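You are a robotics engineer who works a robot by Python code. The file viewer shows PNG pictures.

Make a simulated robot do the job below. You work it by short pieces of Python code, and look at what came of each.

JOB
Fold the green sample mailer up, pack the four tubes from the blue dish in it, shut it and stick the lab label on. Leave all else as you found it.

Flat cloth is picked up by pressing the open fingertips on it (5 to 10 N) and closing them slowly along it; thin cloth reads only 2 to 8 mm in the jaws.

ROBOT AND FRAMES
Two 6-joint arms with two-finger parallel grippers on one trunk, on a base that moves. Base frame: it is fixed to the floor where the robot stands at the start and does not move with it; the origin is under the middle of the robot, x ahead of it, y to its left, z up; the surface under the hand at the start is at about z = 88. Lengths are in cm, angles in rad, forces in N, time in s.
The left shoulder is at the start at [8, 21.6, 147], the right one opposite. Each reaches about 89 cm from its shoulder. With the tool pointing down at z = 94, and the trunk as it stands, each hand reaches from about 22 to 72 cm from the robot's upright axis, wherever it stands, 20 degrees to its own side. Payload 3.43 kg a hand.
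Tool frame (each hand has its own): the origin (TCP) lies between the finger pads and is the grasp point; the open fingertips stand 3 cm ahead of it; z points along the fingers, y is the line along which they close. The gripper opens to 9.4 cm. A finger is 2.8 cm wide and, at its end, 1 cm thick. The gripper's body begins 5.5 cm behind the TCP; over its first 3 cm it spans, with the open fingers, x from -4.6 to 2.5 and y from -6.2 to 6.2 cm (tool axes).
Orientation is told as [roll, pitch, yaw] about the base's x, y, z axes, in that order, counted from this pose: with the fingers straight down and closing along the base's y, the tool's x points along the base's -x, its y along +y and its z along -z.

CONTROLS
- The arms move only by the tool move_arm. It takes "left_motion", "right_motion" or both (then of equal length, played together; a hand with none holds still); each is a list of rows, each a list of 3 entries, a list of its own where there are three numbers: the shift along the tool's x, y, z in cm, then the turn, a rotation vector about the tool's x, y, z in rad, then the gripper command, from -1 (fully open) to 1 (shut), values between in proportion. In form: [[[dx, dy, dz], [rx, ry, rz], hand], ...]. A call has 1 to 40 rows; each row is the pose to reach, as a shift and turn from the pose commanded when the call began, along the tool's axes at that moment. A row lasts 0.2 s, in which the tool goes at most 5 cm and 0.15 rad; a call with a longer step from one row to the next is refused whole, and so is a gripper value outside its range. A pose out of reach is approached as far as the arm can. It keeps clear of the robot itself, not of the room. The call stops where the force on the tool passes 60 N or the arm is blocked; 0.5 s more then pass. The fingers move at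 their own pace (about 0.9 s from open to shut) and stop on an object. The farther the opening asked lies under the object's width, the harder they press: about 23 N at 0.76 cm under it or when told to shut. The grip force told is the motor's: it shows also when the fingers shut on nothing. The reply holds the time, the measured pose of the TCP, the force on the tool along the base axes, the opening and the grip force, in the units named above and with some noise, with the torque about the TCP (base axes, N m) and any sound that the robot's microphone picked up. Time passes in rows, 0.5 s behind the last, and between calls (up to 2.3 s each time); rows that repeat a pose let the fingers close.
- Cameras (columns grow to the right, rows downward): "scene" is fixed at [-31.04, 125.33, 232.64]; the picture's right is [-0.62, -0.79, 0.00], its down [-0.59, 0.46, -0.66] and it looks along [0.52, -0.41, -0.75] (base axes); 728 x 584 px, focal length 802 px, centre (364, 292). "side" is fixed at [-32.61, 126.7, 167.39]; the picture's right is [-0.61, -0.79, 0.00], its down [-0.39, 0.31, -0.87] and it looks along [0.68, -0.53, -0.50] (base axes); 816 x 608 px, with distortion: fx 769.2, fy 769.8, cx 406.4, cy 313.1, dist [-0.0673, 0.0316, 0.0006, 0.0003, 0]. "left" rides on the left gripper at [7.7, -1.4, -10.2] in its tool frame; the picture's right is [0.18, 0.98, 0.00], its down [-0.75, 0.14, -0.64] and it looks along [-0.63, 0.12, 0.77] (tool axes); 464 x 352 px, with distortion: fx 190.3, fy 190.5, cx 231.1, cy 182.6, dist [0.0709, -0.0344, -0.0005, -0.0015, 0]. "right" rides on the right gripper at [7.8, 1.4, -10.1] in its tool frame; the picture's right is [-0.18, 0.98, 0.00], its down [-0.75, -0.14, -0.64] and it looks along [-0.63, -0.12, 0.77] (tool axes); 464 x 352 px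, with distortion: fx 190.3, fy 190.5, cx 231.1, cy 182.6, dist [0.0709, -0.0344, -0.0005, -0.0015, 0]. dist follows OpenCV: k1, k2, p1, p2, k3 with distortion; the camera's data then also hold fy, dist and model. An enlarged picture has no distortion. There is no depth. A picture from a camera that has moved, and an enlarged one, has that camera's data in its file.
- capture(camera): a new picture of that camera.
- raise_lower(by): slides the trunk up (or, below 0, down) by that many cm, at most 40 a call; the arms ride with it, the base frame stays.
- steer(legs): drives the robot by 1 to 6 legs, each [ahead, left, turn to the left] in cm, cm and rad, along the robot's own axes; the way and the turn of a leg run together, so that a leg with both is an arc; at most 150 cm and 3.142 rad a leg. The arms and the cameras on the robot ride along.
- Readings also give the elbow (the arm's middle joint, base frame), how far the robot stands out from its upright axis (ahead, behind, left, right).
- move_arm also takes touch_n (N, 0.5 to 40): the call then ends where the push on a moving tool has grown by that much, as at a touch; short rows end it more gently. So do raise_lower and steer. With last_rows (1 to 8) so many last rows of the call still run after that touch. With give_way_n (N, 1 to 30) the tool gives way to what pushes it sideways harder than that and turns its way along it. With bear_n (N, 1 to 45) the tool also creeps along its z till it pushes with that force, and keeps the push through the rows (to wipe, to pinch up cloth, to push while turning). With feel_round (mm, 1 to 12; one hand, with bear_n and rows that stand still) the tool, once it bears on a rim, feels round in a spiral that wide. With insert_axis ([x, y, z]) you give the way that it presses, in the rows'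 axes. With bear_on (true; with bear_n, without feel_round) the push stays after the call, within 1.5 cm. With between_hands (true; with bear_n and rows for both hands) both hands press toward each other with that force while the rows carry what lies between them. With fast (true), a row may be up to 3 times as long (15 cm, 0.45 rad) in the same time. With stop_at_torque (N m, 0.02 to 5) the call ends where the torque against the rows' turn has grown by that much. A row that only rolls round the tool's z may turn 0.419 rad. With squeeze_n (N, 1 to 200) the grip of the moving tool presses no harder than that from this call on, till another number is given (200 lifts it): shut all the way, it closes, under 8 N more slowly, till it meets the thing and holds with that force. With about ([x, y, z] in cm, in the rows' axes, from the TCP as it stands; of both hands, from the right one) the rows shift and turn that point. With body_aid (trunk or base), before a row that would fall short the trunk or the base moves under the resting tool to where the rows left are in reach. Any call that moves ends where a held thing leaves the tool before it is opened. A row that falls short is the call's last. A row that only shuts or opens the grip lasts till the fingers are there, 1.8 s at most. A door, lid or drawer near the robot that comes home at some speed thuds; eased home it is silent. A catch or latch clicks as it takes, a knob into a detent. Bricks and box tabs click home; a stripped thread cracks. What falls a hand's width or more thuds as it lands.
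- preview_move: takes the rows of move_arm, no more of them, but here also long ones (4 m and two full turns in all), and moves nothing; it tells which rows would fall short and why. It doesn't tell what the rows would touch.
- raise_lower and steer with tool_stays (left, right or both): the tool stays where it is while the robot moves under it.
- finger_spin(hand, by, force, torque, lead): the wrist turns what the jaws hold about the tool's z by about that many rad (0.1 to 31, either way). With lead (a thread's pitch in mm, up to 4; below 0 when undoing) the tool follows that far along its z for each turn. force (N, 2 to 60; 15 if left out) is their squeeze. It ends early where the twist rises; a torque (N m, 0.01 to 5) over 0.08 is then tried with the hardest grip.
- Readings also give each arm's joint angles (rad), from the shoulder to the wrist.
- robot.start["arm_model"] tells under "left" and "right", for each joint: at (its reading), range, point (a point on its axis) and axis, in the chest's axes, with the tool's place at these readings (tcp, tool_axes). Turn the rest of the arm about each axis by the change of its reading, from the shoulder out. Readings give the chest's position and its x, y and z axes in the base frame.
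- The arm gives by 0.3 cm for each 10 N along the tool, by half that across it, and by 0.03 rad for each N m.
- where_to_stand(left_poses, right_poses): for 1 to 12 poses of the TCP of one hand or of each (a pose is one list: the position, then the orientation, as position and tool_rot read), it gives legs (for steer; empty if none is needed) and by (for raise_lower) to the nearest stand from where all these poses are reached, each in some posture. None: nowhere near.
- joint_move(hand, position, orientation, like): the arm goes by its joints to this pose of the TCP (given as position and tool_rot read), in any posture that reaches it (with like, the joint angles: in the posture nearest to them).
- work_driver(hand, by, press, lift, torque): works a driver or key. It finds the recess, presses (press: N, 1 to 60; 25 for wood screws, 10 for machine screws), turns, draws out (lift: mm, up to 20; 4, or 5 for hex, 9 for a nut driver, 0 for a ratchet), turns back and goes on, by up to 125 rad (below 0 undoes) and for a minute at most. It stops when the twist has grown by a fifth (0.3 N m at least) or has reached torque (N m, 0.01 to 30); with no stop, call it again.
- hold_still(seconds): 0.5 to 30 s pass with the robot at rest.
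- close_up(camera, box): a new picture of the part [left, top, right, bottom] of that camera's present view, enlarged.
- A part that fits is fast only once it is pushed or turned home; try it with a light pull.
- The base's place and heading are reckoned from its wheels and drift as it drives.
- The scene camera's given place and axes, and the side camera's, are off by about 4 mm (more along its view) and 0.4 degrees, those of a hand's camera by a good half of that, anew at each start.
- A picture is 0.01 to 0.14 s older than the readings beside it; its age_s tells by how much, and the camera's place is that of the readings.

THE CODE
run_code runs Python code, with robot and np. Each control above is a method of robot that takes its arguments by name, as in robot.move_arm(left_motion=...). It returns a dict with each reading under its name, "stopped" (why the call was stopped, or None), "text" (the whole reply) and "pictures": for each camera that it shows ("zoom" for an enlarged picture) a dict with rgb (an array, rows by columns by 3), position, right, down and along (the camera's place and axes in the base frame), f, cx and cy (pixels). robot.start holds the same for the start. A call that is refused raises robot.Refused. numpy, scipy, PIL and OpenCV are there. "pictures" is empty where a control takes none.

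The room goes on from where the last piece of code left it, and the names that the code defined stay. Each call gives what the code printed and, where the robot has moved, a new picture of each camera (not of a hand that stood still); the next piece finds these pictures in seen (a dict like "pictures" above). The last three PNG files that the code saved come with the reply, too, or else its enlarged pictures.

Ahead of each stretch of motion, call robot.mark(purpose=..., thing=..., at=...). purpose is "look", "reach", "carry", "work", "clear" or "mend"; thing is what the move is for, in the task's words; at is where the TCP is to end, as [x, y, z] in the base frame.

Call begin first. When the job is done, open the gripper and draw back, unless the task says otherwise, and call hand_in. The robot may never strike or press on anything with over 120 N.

Request:
begin()

```text
The code runs in /workdir/runs/start0.
clock: 0.0
left_position: [43.16, 44.86, 99.96]
left_tool_rot: [0.0, 0.001, 0.0]
left_ft_force: [-0.1, -0.6, -0.3]
left_torque: [0.02, -0.01, 0.03]
left_width: 9.41
left_grip_force: 0.1
left_joint angles: [0.586, 0.213, 0.0, 1.731, 0.0, -1.946, -0.586]
left_elbow: [17.14, 27.77, 112.27]
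right_position: [53.07, 4.08, 106.54]
right_tool_rot: [0.0, 0.0, 0.0]
right_ft_force: [0.6, -0.1, -0.5]
right_torque: [-0.01, 0.03, 0.03]
right_width: 9.41
right_grip_force: 0.0
right_joint angles: [-0.517, 0.522, 0.0, 1.471, 0.0, -1.993, 0.517]
right_elbow: [26.61, -11.24, 117.2]
trunk travel left (down, up): [-80.1, 3.9]
robot x, y, heading: [-0.2, 0.29, 0.003]
stands out: [58.3, 33.2, 51.1, 31.1]
chest position: [0.0, -0.05, 146.92]
chest axes: [[1.0, 0.0, -0.0002], [0.0, 1.0, -0.0001], [0.0002, 0.0001, 1.0]]
at 0 s; pictures: scene, right, left, side
```

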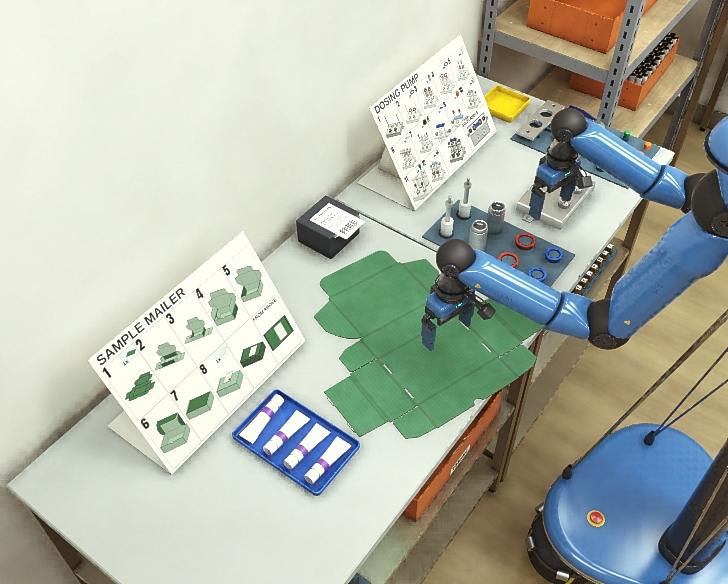

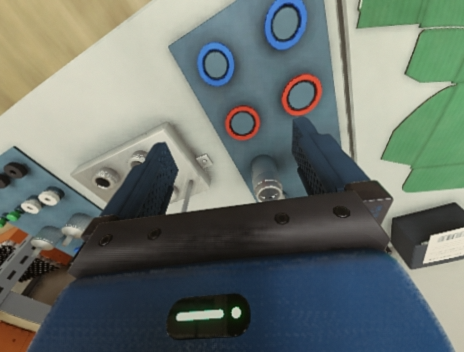

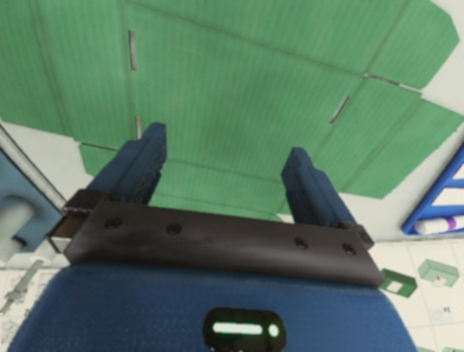

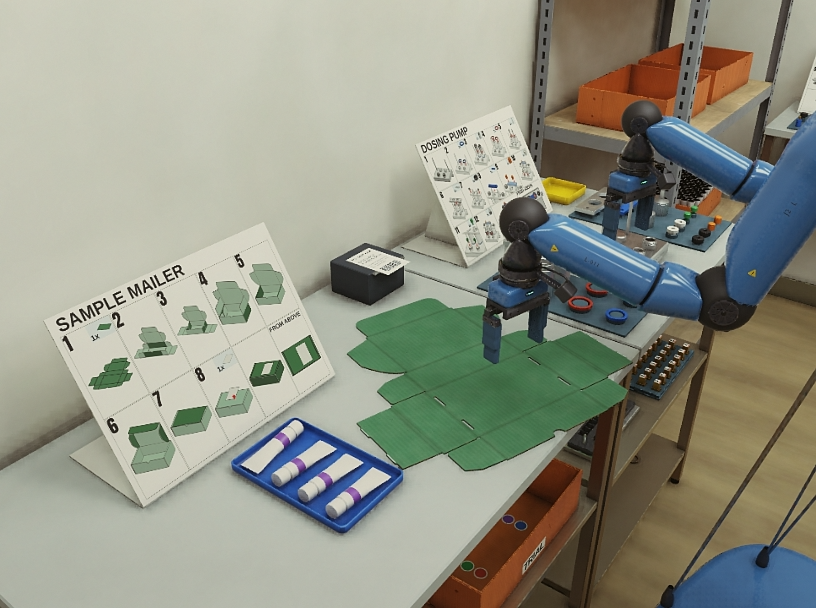

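```python
print(robot.start.keys())
for k,v in robot.start.items():
    if k not in('pictures','text'): print(k,v)
from PIL import Image
def sv(p,name):
    Image.fromarray(p['rgb']).save(name)
r=robot.close_up(camera='side',box=[40,220,200,380]); print(r['text']); sv(r['pictures']['zoom'],'a.png')
r=robot.close_up(camera='side',box=[170,220,340,390]); sv(r['pictures']['zoom'],'b.png')
r=robot.close_up(camera='side',box=[100,350,270,510]); sv(r['pictures']['zoom'],'c.png')
print({k:v for k,v in r['pictures']['zoom'].items() if k!='rgb'})
```

```text
dict_keys(['stopped', 'text', 'clock', 'left_position', 'left_tool_rot', 'left_ft_force', 'left_torque', 'left_width', 'left_grip_force', 'left_joint angles', 'left_elbow', 'right_position', 'right_tool_rot', 'right_ft_force', 'right_torque', 'right_width', 'right_grip_force', 'right_joint angles', 'right_elbow', 'trunk travel left (down, up)', 'robot x, y, heading', 'stands out', 'chest position', 'chest axes', 'pictures', 'arm_model'])
stopped None
clock 0.0
left_position [43.16, 44.86, 99.96]
left_tool_rot [0.0, 0.001, 0.0]
left_ft_force [-0.1, -0.6, -0.3]
left_torque [0.02, -0.01, 0.03]
left_width 9.41
left_grip_force 0.1
left_joint angles [0.586, 0.213, 0.0, 1.731, 0.0, -1.946, -0.586]
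left_elbow [17.14, 27.77, 112.27]
right_position [53.07, 4.08, 106.54]
right_tool_rot [0.0, 0.0, 0.0]
right_ft_force [0.6, -0.1, -0.5]
right_torque [-0.01, 0.03, 0.03]
right_width 9.41
right_grip_force 0.0
right_joint angles [-0.517, 0.522, 0.0, 1.471, 0.0, -1.993, 0.517]
right_elbow [26.61, -11.24, 117.2]
trunk travel left (down, up) [-80.1, 3.9]
robot x, y, heading [-0.2, 0.29, 0.003]
stands out [58.3, 33.2, 51.1, 31.1]
chest position [0.0, -0.05, 146.92]
chest axes [[1.0, 0.0, -0.0002], [0.0, 1.0, -0.0001], [0.0002, 0.0001, 1.0]]
arm_model {'left': {'at': [0.58591, 0.21345, 0.0, 1.73189, 0.0, -1.94534, -0.58591], 'range': [[-1.8675, 1.8675], [-1.15192, 2.16421], [0.0, 0.0], [0.03491, 2.56563], [-2.86234, 2.86234], [-2.00713, 2.00713], [-3.00197, 3.00197]], 'point': [[7.96, 21.55, 10.21], [7.97, 21.55, 0.03], [9.89, 22.82, -10.6], [17.38, 27.8, -34.61], [26.39, 33.77, -34.33], [43.14, 44.89, -26.43], [43.14, 44.89, -33.43]], 'axis': [[-0.0002, -0.0001, 1.0], [0.5529, -0.8332, 0.0], [0.0, 0.0, 0.0], [0.5529, -0.8332, 0.0], [-0.7754, -0.5146, -0.3661], [0.553, -0.8332, 0.0], [-0.0002, -0.0001, 1.0]], 'slides': [False, False, False, False, False, False, False], 'tcp': [43.14, 44.89, -46.93], 'tool_axes': [[-1.0, -0.0001, -0.0002], [-0.0001, 1.0, 0.0001], [0.0002, 0.0001, -1.0]]}, 'right': {'at': [-0.51627, 0.52203, 0.0, 1.47184, -0.00017, -1.99386, 0.51627], 'range': [[-1.8675, 1.8675], [-1.15192, 2.16421], [0.0, 0.0], [0.03491, 2.56563], [-2.86234, 2.86234], [-2.00713, 2.00713], [-3.00197, 3.00197]], 'point': [[7.96, -21.58, 10.21], [7.97, -21.58, 0.02], [12.68, -18.9, -9.4], [26.48, -11.07, -29.55], [35.86, -5.74, -28.75], [52.98, 3.98, -19.87], [52.98, 3.98, -26.87]], 'axis': [[0.0002, 0.0001, -1.0], [0.4937, -0.8696, 0.0], [0.0, 0.0, 0.0], [0.4937, -0.8696, 0.0], [0.7929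, 0.4501, 0.4108], [0.4937, -0.8697, 0.0001], [0.0003, 0.0001, -1.0]], 'slides': [False, False, False, False, False, False, False], 'tcp': [52.99, 3.98, -40.37], 'tool_axes': [[-1.0, 0.0, -0.0003], [0.0, 1.0, 0.0001], [0.0003, 0.0001, -1.0]]}}
3.73 times; it has an f, cx and cy of its own
{'position': array([-32.61, 126.7 , 167.39]), 'right': array([-0.6135, -0.7897,  0.    ]), 'down': array([-0.3946,  0.3066, -0.8662]), 'along': array([ 0.684 , -0.5314, -0.4997]), 'f': 2868.1, 'cx': 1242.2, 'cy': -137.9, 'age_s': 0.039}
at 0 s; pictures: a.png, b.png, c.png
```

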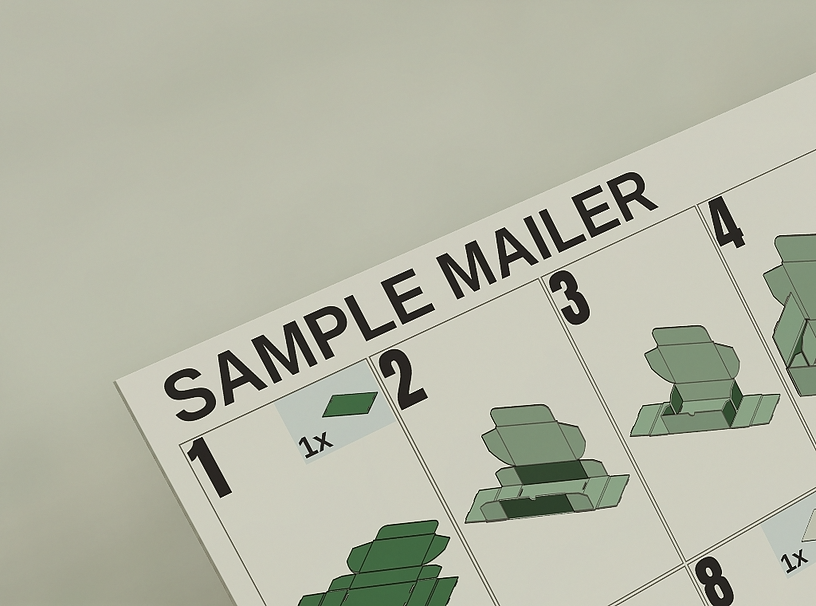

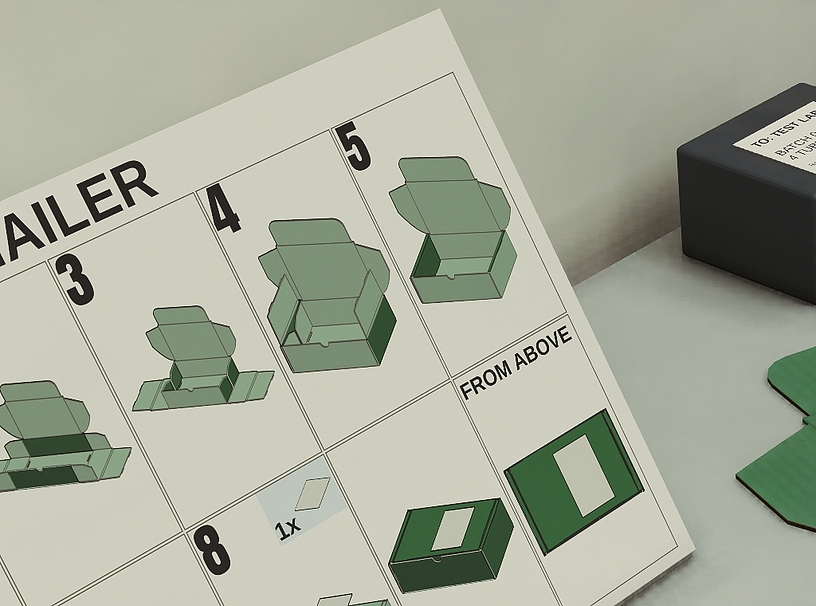

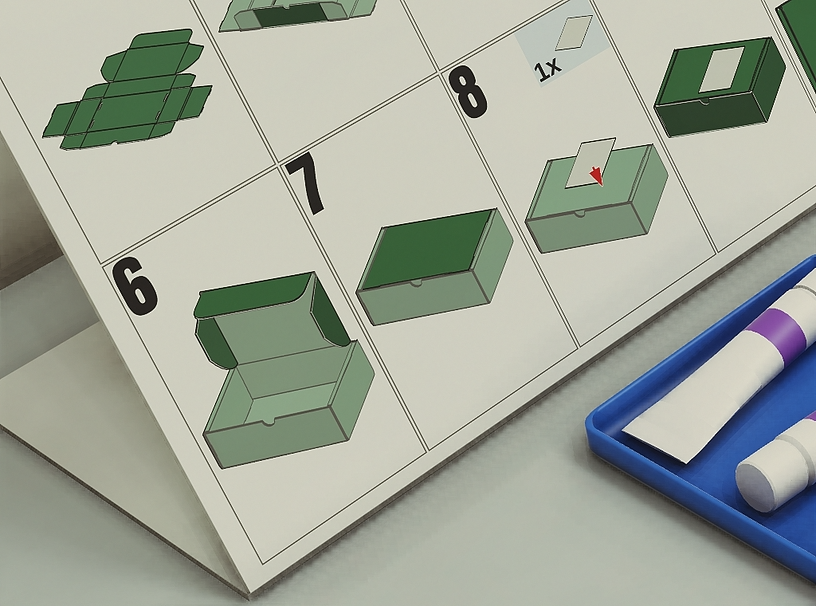

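```python
def zoom(cam,box,name):
    r=robot.close_up(camera=cam,box=box); p=r['pictures']['zoom']; sv(p,name); return p
zoom('side',[80,310,190,400],'a.png')
zoom('side',[160,275,260,350],'b.png')
zoom('side',[210,250,310,330],'c.png')
```

```text
at 0 s; pictures: a.png, b.png, c.png
```

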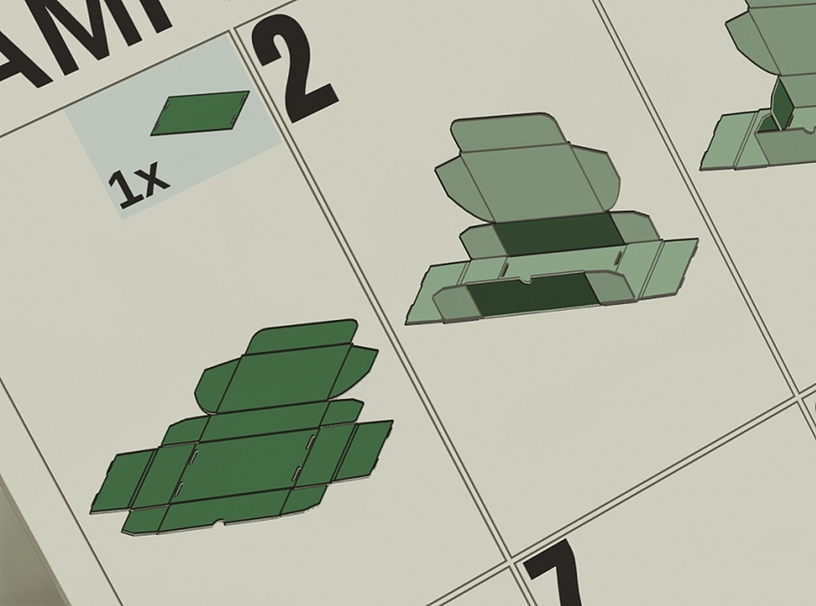

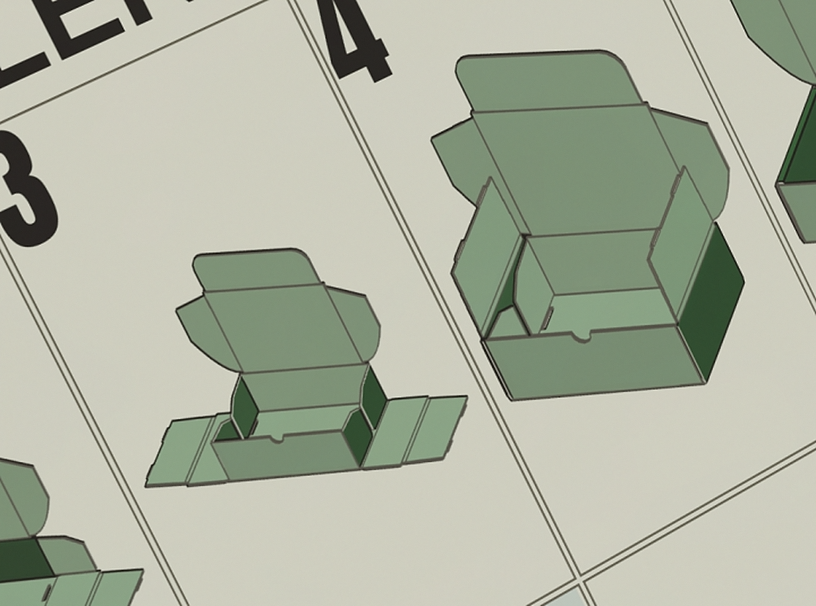

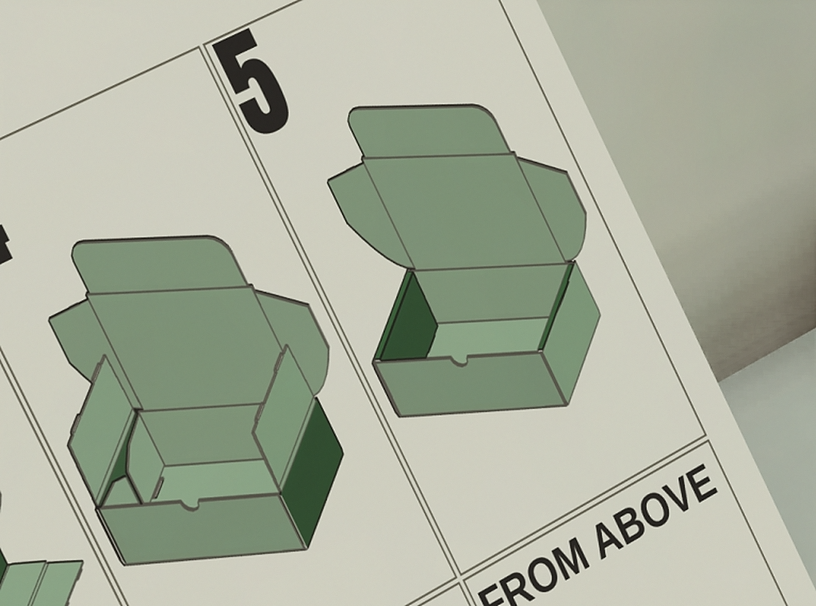

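```python
Z1=zoom('scene',[300,235,560,445],'a.png')
Z2=zoom('side',[335,275,645,490],'b.png')
Z3=zoom('scene',[285,180,385,270],'c.png')
```

```text
at 0 s; pictures: a.png, b.png, c.png
```

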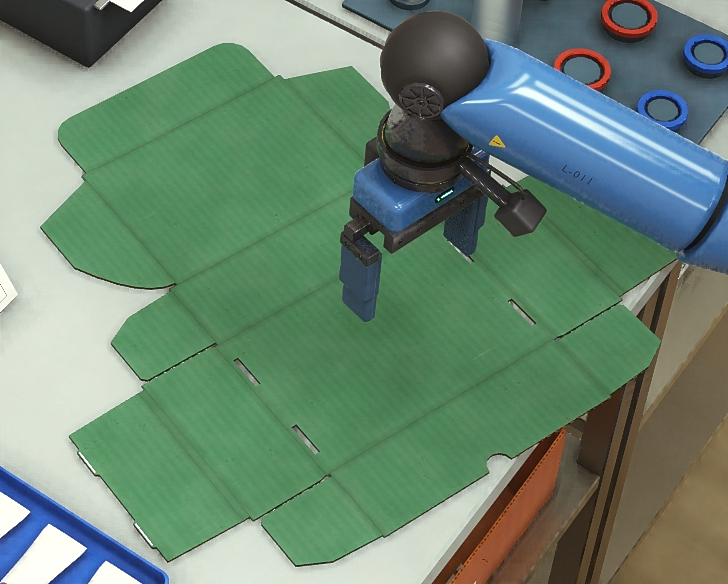

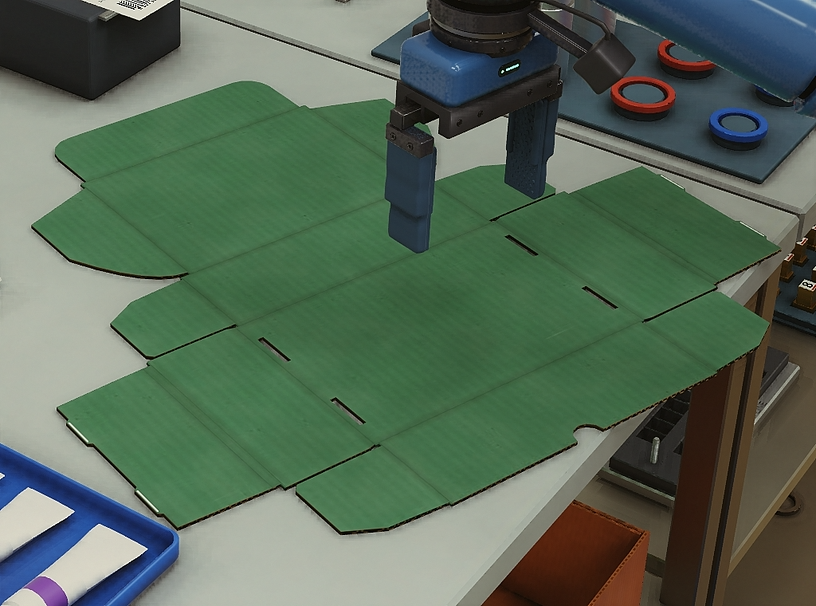

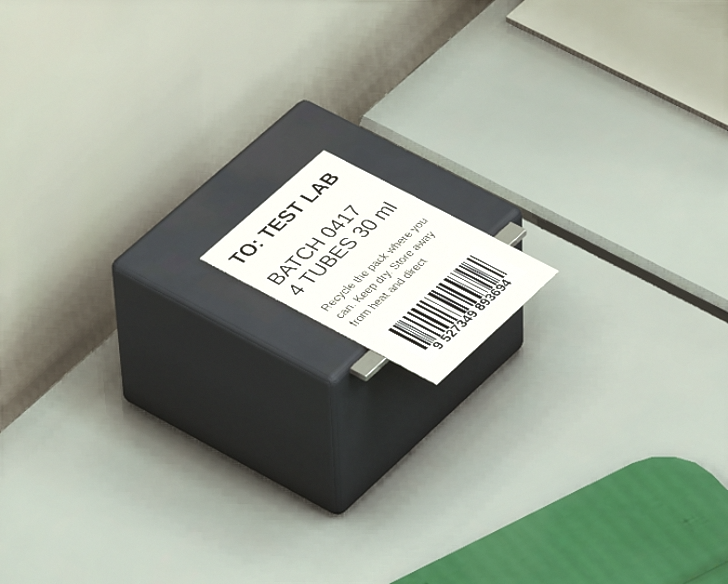

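```python
import cv2
from scipy.spatial.transform import Rotation as Rot
def cam(p):
    return np.array(p['position'],float),np.array([p['right'],p['down'],p['along']],float)
def ray(p,u,v):
    C,M=cam(p)
    if 'dist' in p and p['dist'] is not None:
        K=np.array([[p['f'],0,p['cx']],[0,p.get('fy',p['f']),p['cy']],[0,0,1]])
        x,y=cv2.undistortPoints(np.array([[[u,v]]],float),K,np.array(p['dist'],float))[0,0]
    else: x,y=(u-p['cx'])/p['f'],(v-p['cy'])/p['f']
    d=M.T@np.array([x,y,1.]); return C,d/np.linalg.norm(d)
def onz(p,u,v,z):
    C,d=ray(p,u,v); return C+d*(z-C[2])/d[2]
def proj(p,P):
    C,M=cam(p); P=np.array(P,float); q=(P-C)@M.T
    x=q[...,0]/q[...,2]; y=q[...,1]/q[...,2]
    if 'dist' in p and p['dist'] is not None:
        k1,k2,p1,p2,k3=p['dist']; r2=x*x+y*y; f=1+k1*r2+k2*r2**2+k3*r2**3
        x,y=x*f+2*p1*x*y+p2*(r2+2*x*x), y*f+p1*(r2+2*y*y)+2*p2*x*y
    return np.stack([x*p['f']+p['cx'],y*p.get('fy',p['f'])+p['cy']],-1)
def tri(obs):
    A=np.zeros((3,3));b=np.zeros(3);R=[]
    for p,u,v in obs:
        C,d=ray(p,u,v);Q=np.eye(3)-np.outer(d,d);A+=Q;b+=Q@C;R.append((C,Q))
    X=np.linalg.solve(A,b);return X,[round(float(np.linalg.norm(Q@(X-C))),2) for C,Q in R]
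def top(p,z,x0,x1,y0,y1,s=15,grid=5):
    # picture up = +x, picture left = +y
    ys=y1-np.arange(int((y1-y0)*s))/s; xs=x1-np.arange(int((x1-x0)*s))/s
    Y,X=np.meshgrid(ys,xs); uv=proj(p,np.stack([X,Y,np.full_like(X,z)],-1)).astype(np.float32)
    im=cv2.remap(np.ascontiguousarray(p['rgb']),uv[...,0],uv[...,1],cv2.INTER_CUBIC)
    if grid:
        for x in range(int(np.ceil(x0/grid)*grid),int(x1)+1,grid):
            r=int(round((x1-x)*s)); cv2.line(im,(0,r),(12,r),(255,0,0),1); cv2.putText(im,str(x),(14,r+4),0,0.4,(255,0,0),1)
        for y in range(int(np.ceil(y0/grid)*grid),int(y1)+1,grid):
            c=int(round((y1-y)*s)); cv2.line(im,(c,0),(c,12),(255,0,0),1); cv2.putText(im,str(y),(c-8,24),0,0.4,(255,0,0),1)
    return im
pairs={'slotLb':((234,361),(260,339)),'slotLf':((318,453),(363,423)),'slotRf':((535,323),(616,307)),'cornerLF':((329,475),(378,446)),'cornerRF':((557,339),(646,320)),'lidL':((41,229),(32,227)),'sideLb':((69,437),(57,408)),'sideLf':((168,560),(177,526)),'lidfl':((283,78),(307,107))}
for k,(a,b) in pairs.items():
    X,e=tri([(Z1,*a),(Z2,*b)]);print(k,X.round(2),e)
Image.fromarray(top(Z1,88.3,20,80,10,75)).save('a.png')
Image.fromarray(top(Z2,88.3,20,80,10,75)).save('b.png')
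Image.fromarray(top(robot.start['pictures']['left'],88.3,20,80,10,75)).save('c.png')
```

```text
slotLb [49.06 57.12 88.93] [0.06, 0.06]
slotLf [38.37 57.58 88.9 ] [0.14, 0.14]
slotRf [37.21 35.62 88.76] [0.18, 0.18]
cornerLF [36.5  58.03 88.51] [0.13, 0.13]
cornerRF [34.82 35.45 88.97] [0.13, 0.13]
lidL [69.77 61.15 88.69] [0.09, 0.09]
sideLb [51.37 71.7  88.82] [0.07, 0.07]
sideLf [38.02 72.44 88.86] [0.11, 0.11]
lidfl [70.61 34.24 88.82] [0.21, 0.21]
at 0 s; pictures: a.png, b.png, c.png
```

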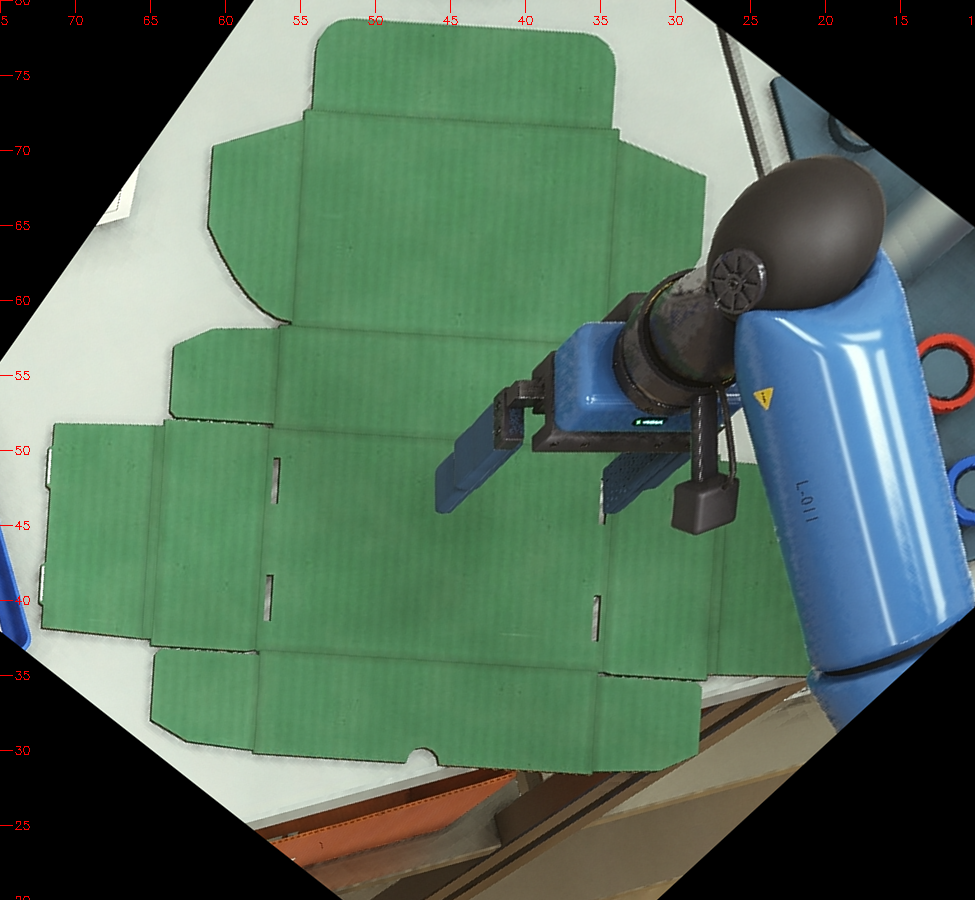

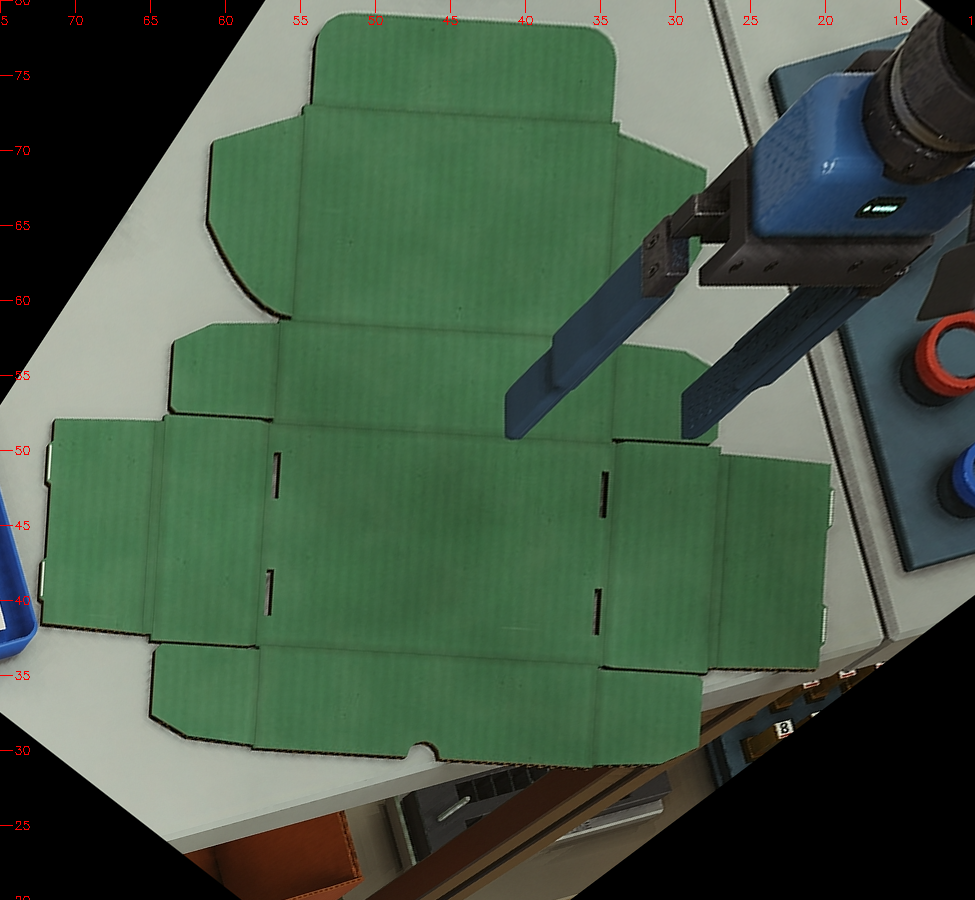

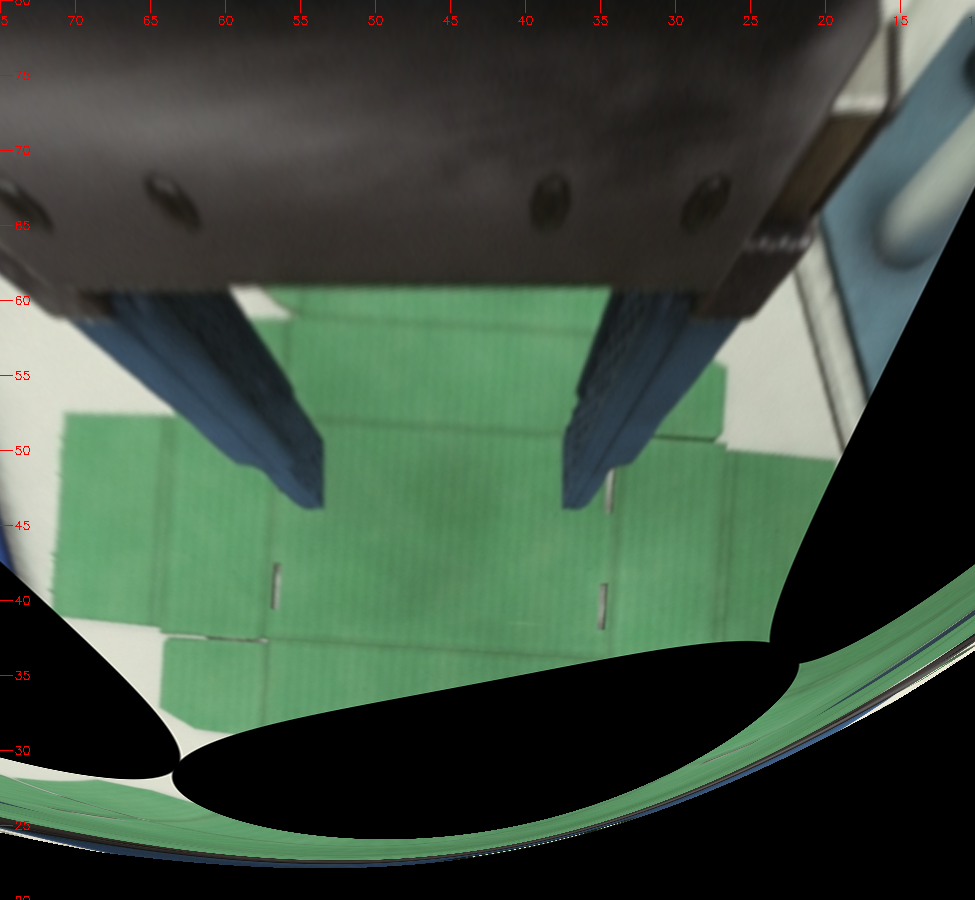

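```python
Za=zoom('side',[350,385,490,480],'a.png')
Zb=zoom('side',[340,290,470,385],'b.png')
Zc=zoom('side',[520,325,650,445],'c.png')
```

```text
at 0 s; pictures: a.png, b.png, c.png
```

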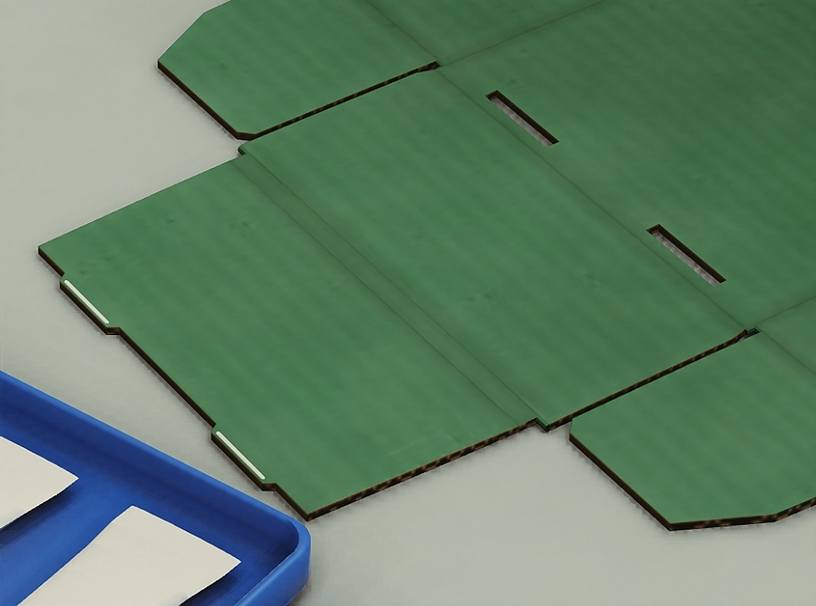

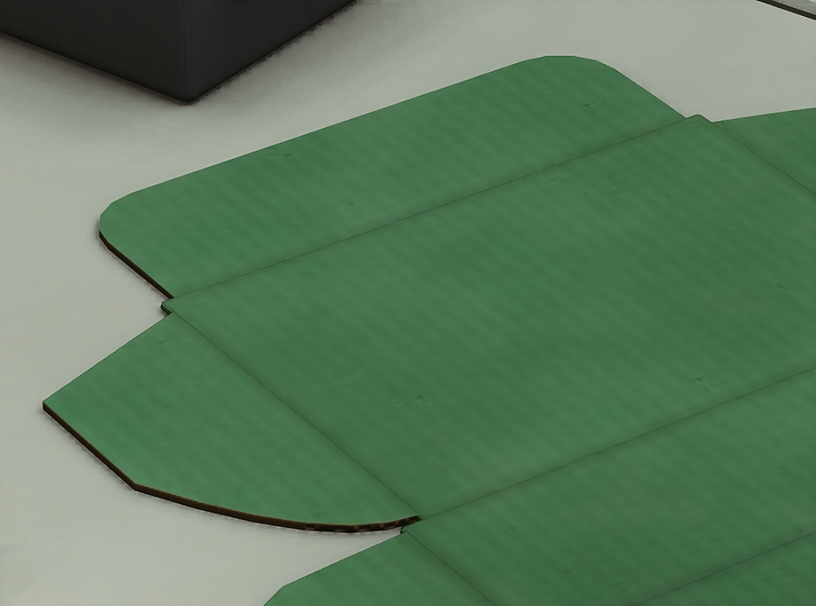

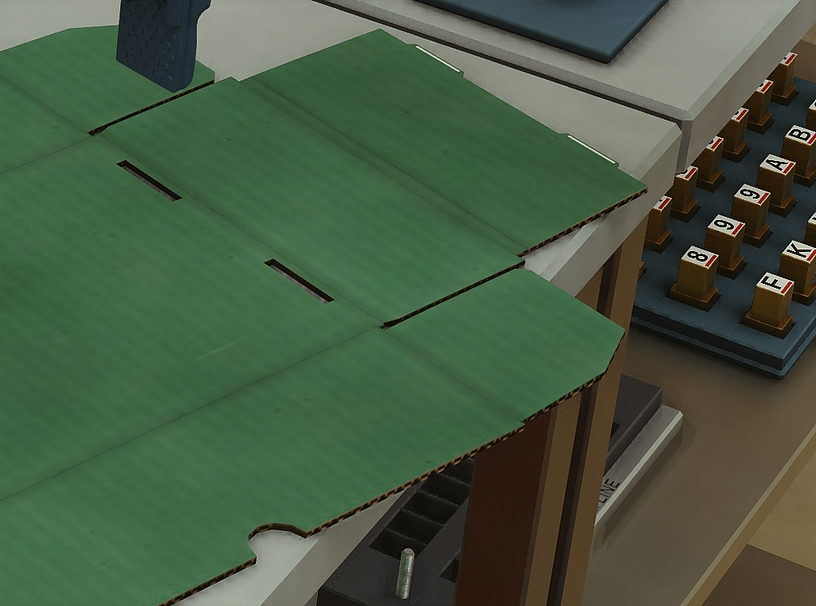

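```python
S0=robot.start['pictures']['scene']; D0=robot.start['pictures']['side']
Image.fromarray(top(S0,88.5,-10,110,-30,130,s=6,grid=10)).save('a.png')
Zd=zoom('scene',[222,380,372,500],'b.png')
Ze=zoom('side',[222,405,412,545],'c.png')
```

```text
at 0 s; pictures: a.png, b.png, c.png
```

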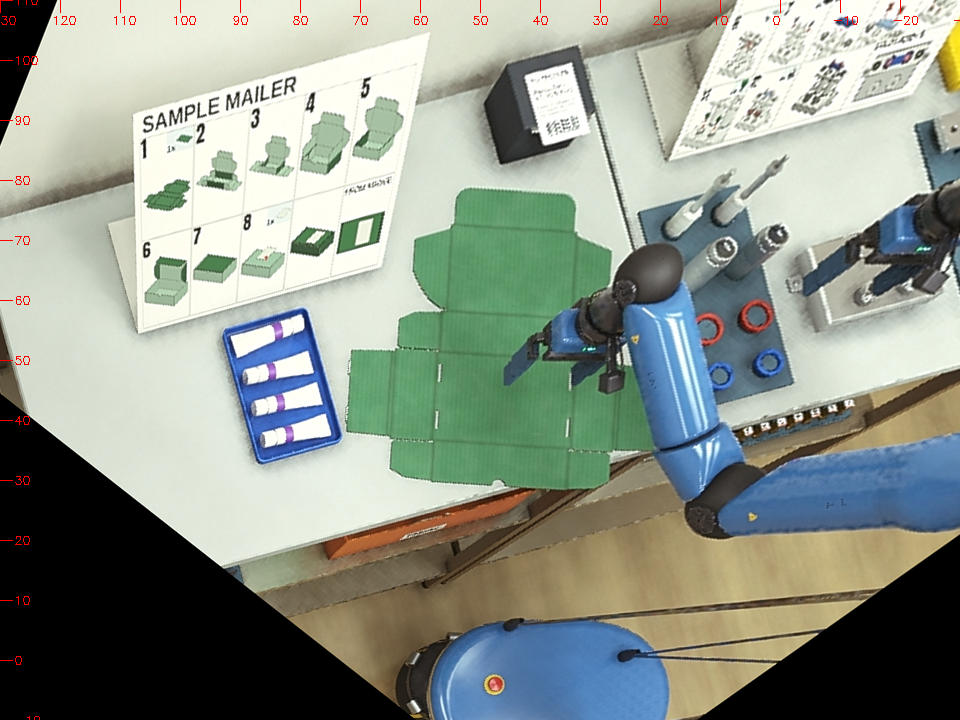

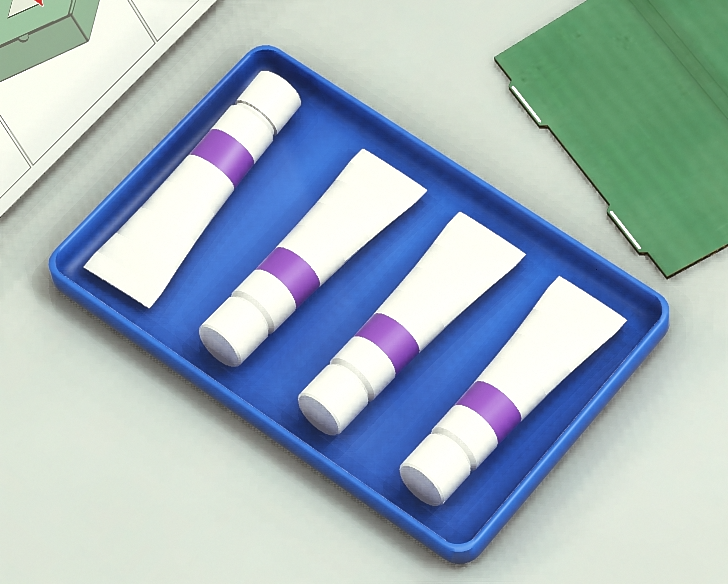

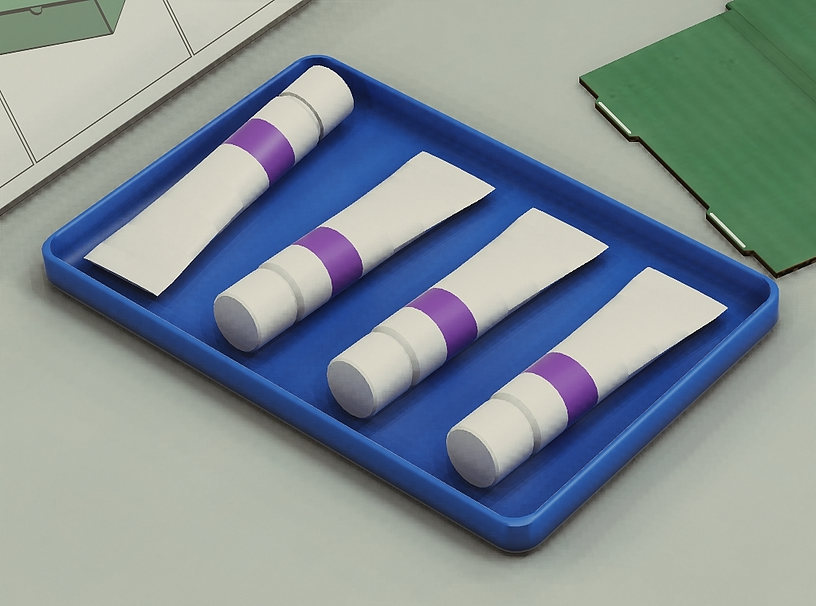

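```python
G1=zoom('side',[455,265,590,370],'a.png')
G2=zoom('scene',[395,255,516,352],'b.png')
G3=zoom('scene',[380,330,728,584],'c.png')
```

```text
at 0 s; pictures: a.png, b.png, c.png
```

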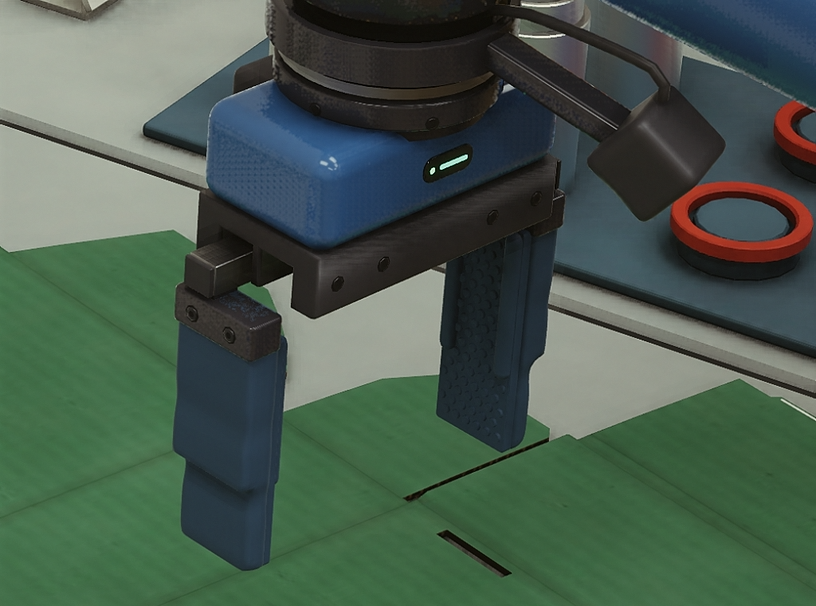

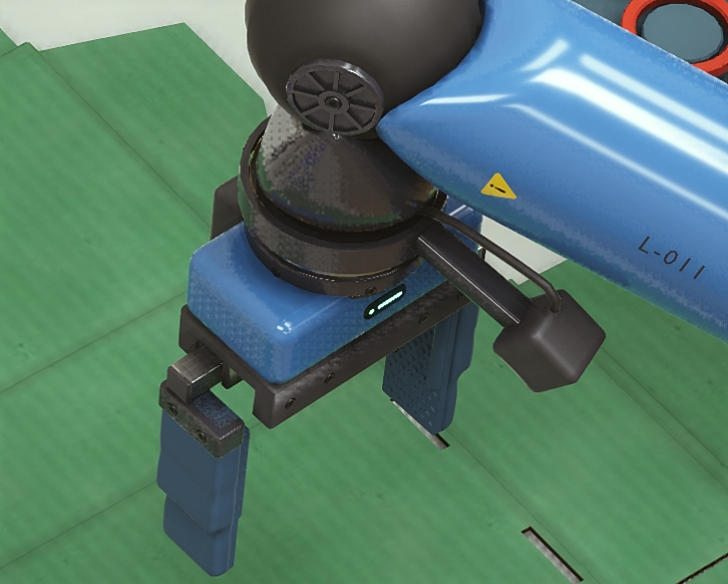

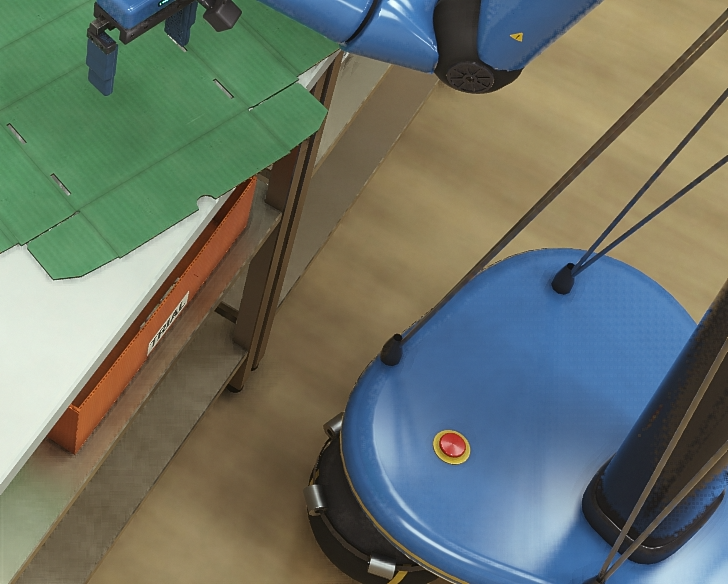

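```python
H1=zoom('left',[100,90,220,200],'a.png')
H2=zoom('left',[250,120,370,230],'b.png')
G4=zoom('scene',[495,135,616,232],'c.png')
```

```text
at 0 s; pictures: a.png, b.png, c.png
```

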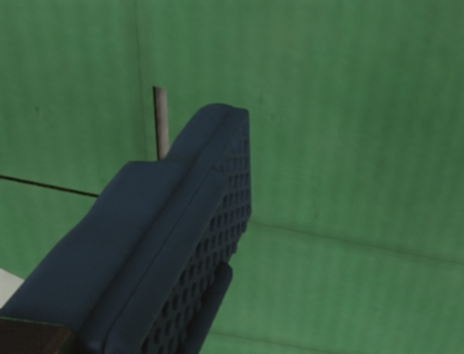

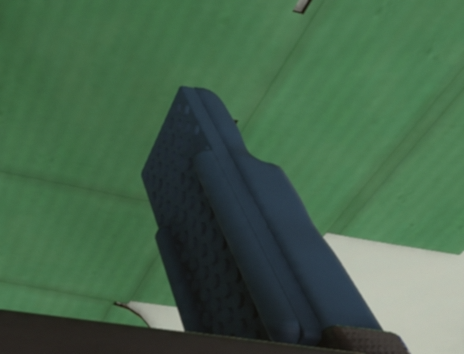

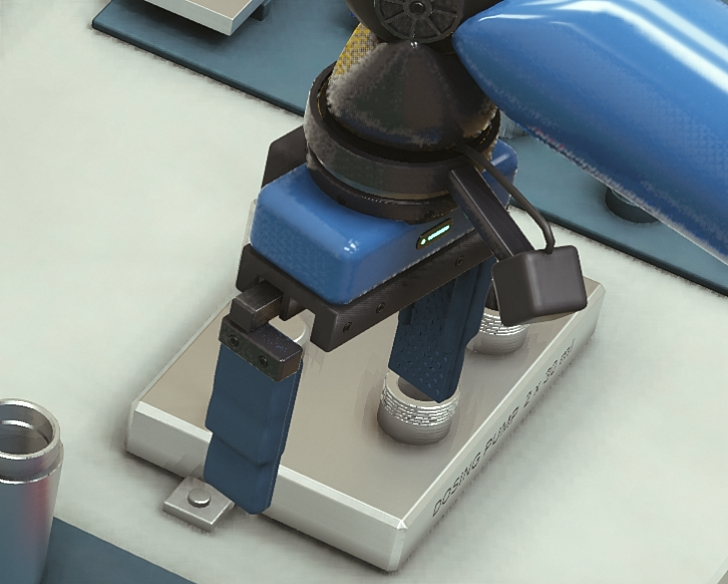

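```python
R0=np.diag([-1.,1,-1])
def rpy2R(rpy): return Rot.from_euler('xyz',rpy).as_matrix()@R0
def R2rpy(R): return Rot.from_matrix(R@R0).as_euler('xyz')
def pose(r,h): return np.array(r[h+'_position'],float),rpy2R(r[h+'_tool_rot'])
def boxe(x0,x1,y0,y1,z0,z1):
    c=np.array([[x,y,z] for x in(x0,x1) for y in(y0,y1) for z in(z0,z1)],float)
    return [(c[i],c[j]) for i in range(8) for j in range(i+1,8) if bin(i^j).count('1')==1]
def gedges(w):
    E=[]
    for s in(1,-1):
        E+=boxe(-1.2,1.2,s*w/2,s*(w/2+1),0.7,3)+boxe(-1.4,1.4,s*w/2,s*(w/2+1.5),-4.5,0.7)
    return E+boxe(-2.5,2.5,-5,5,-7,-5.5)
def draw(p,E,col=(255,255,0),im=None):
    if im is None: im=np.ascontiguousarray(p['rgb']).copy()
    for a,b in E:
        q=proj(p,np.linspace(a,b,6))
        if np.abs(q).max()<5000: cv2.polylines(im,[np.round(q*16).astype(np.int32)],False,col,1,cv2.LINE_AA,4)
    return im
def gw(r,h):
    P,R=pose(r,h); return [(P+R@a,P+R@b) for a,b in gedges(r[h+'_width'])]
st=robot.start
Image.fromarray(draw(G1,gw(st,'left'))).save('a.png')
Image.fromarray(np.hstack([draw(G2,gw(st,'left')),draw(G4,gw(st,'right'))])).save('b.png')
Image.fromarray(cv2.resize(np.hstack([draw(H1,gw(st,'left')),draw(H2,gw(st,'left'))]),None,fx=1.5,fy=1.5)).save('c.png')
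for uv in [(308,500),(335,430),(380,570)]: print(onz(G3,*uv,8))
for uv in [(392,352),(565,280),(450,445),(345,420),(560,250),(470,280)]: print(onz(G3,*uv,25))
print('leg',onz(G3,236,388,0))
```

```text
[17.95993624 26.20232009  8.        ]
[22.95855065 15.54341789  8.        ]
[ 4.93929494 25.68803902  8.        ]
[22.06886187  9.25065219 25.        ]
[ 14.66559478 -18.58770947  25.        ]
[ 8.00479339 13.45678598 25.        ]
[19.04812468 21.75106075 25.        ]
[ 18.2875615  -22.00086498  25.        ]
[22.99429972 -7.97650231 25.        ]
leg [38.92641934 18.43650388  0.        ]
at 0 s; pictures: a.png, b.png, c.png
```

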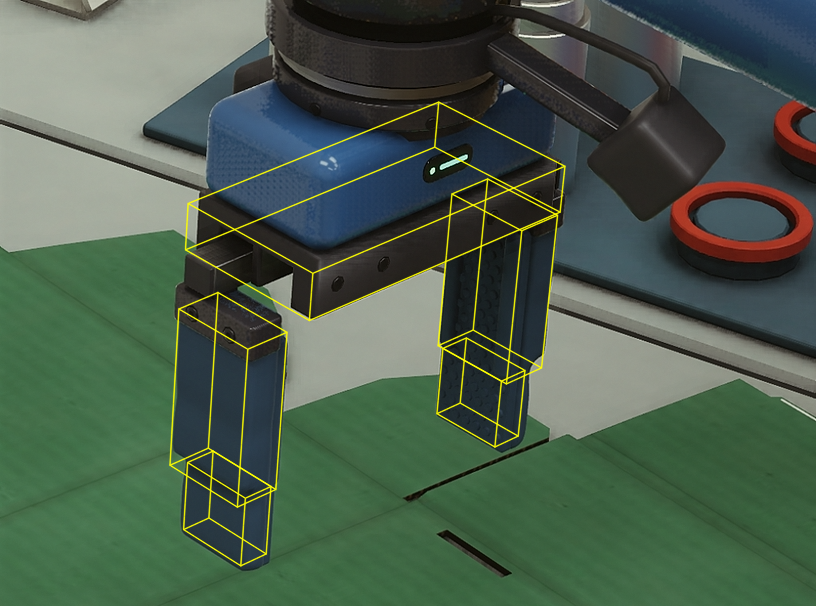

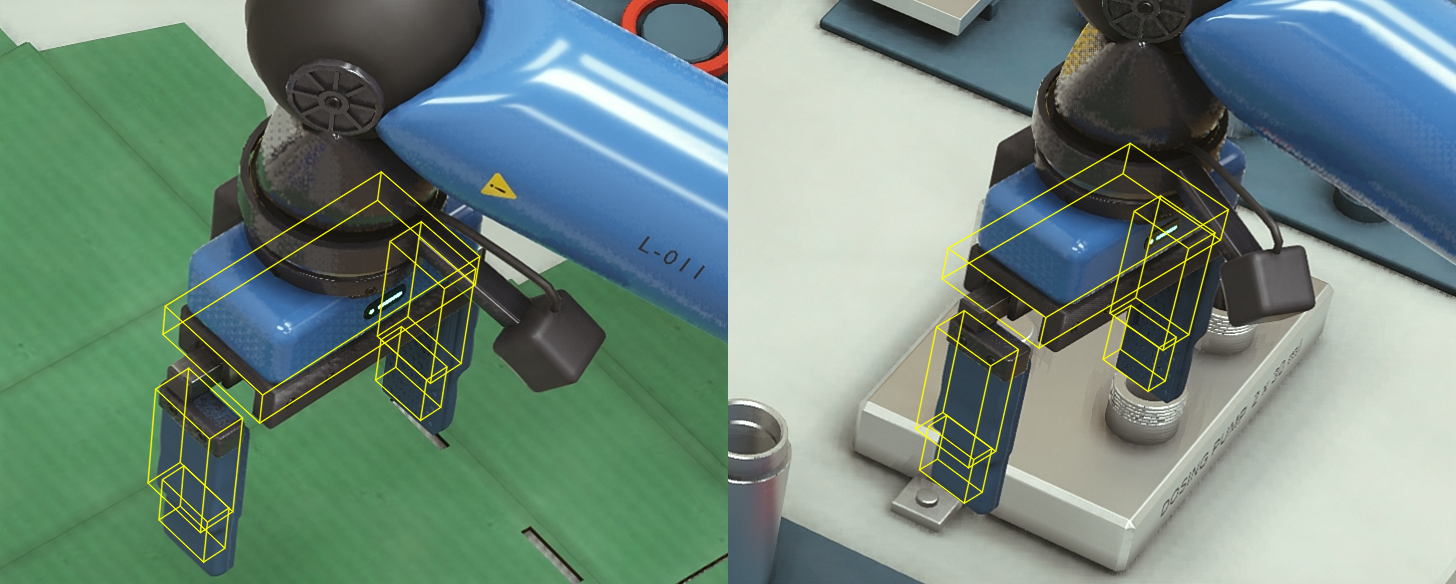

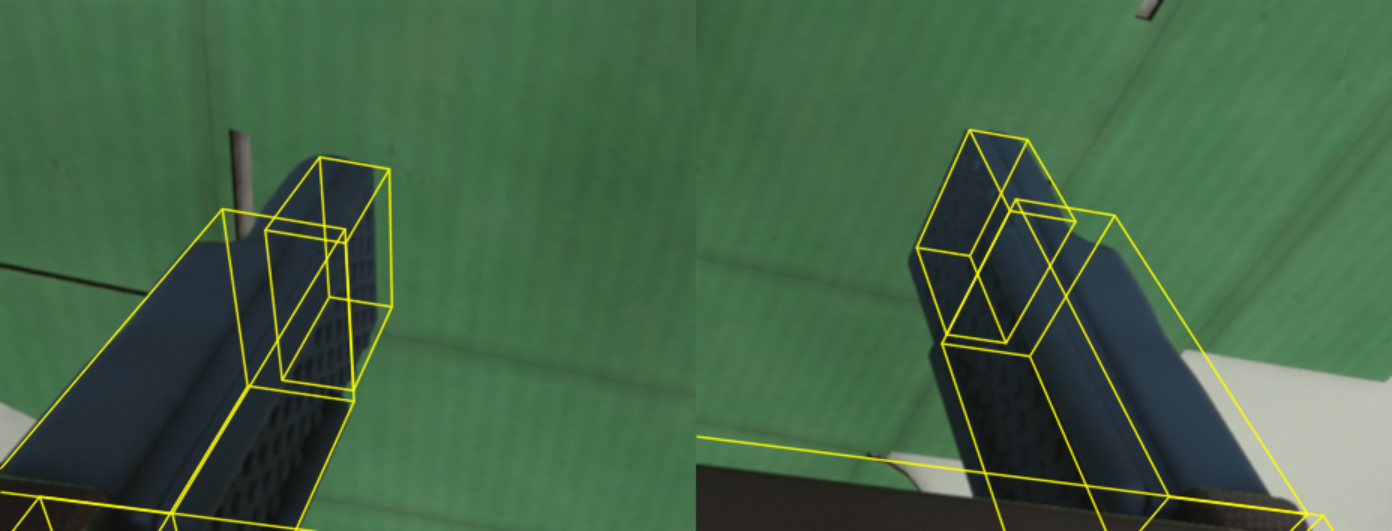

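```python
CORR={'scene':(np.zeros(3),np.zeros(3)),'side':(np.zeros(3),np.zeros(3))}
def fix(p,name):
    q=dict(p); rv,dt=CORR[name]; Q=Rot.from_rotvec(rv).as_matrix()
    for k in('right','down','along'): q[k]=Q@np.array(p[k])
    q['position']=np.array(p['position'])+dt; return q
def setshift(p,name,du,dv):
    # image content lies (du,dv) px from the prediction
    C,M=cam(p); CORR[name]=(M.T@np.array([dv/p['f'],-du/p['f'],0]),np.zeros(3))
setshift(G1,'side',5,4.5); setshift(G2,'scene',12,12)
print(proj(fix(G1,'side'),[43,45,97])-proj(G1,[43,45,97]))
for k,(a,b) in pairs.items():
    X,e=tri([(fix(Z1,'scene'),*a),(fix(Z2,'side'),*b)]);print(k,X.round(2),e)
T1=zoom('scene',[400,150,600,310],'a.png'); T2=zoom('side',[470,170,720,356],'b.png')
Image.fromarray(top(fix(Z2,'side'),88.3,26,82,17,75,s=22)).save('c.png')
```

```text
[5.12749371 4.5432003 ]
slotLb [49.94 56.77 88.45] [0.09, 0.09]
slotLf [39.17 57.23 88.41] [0.01, 0.01]
slotRf [37.95 35.24 88.39] [0.0, 0.0]
cornerLF [37.28 57.69 88.02] [0.03, 0.03]
cornerRF [35.54 35.08 88.61] [0.05, 0.05]
lidL [70.82 60.83 88.18] [0.05, 0.05]
sideLb [52.31 71.41 88.26] [0.06, 0.06]
sideLf [38.86 72.14 88.27] [0.03, 0.03]
lidfl [71.62 33.81 88.41] [0.04, 0.04]
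at 0 s; pictures: a.png, b.png, c.png
```

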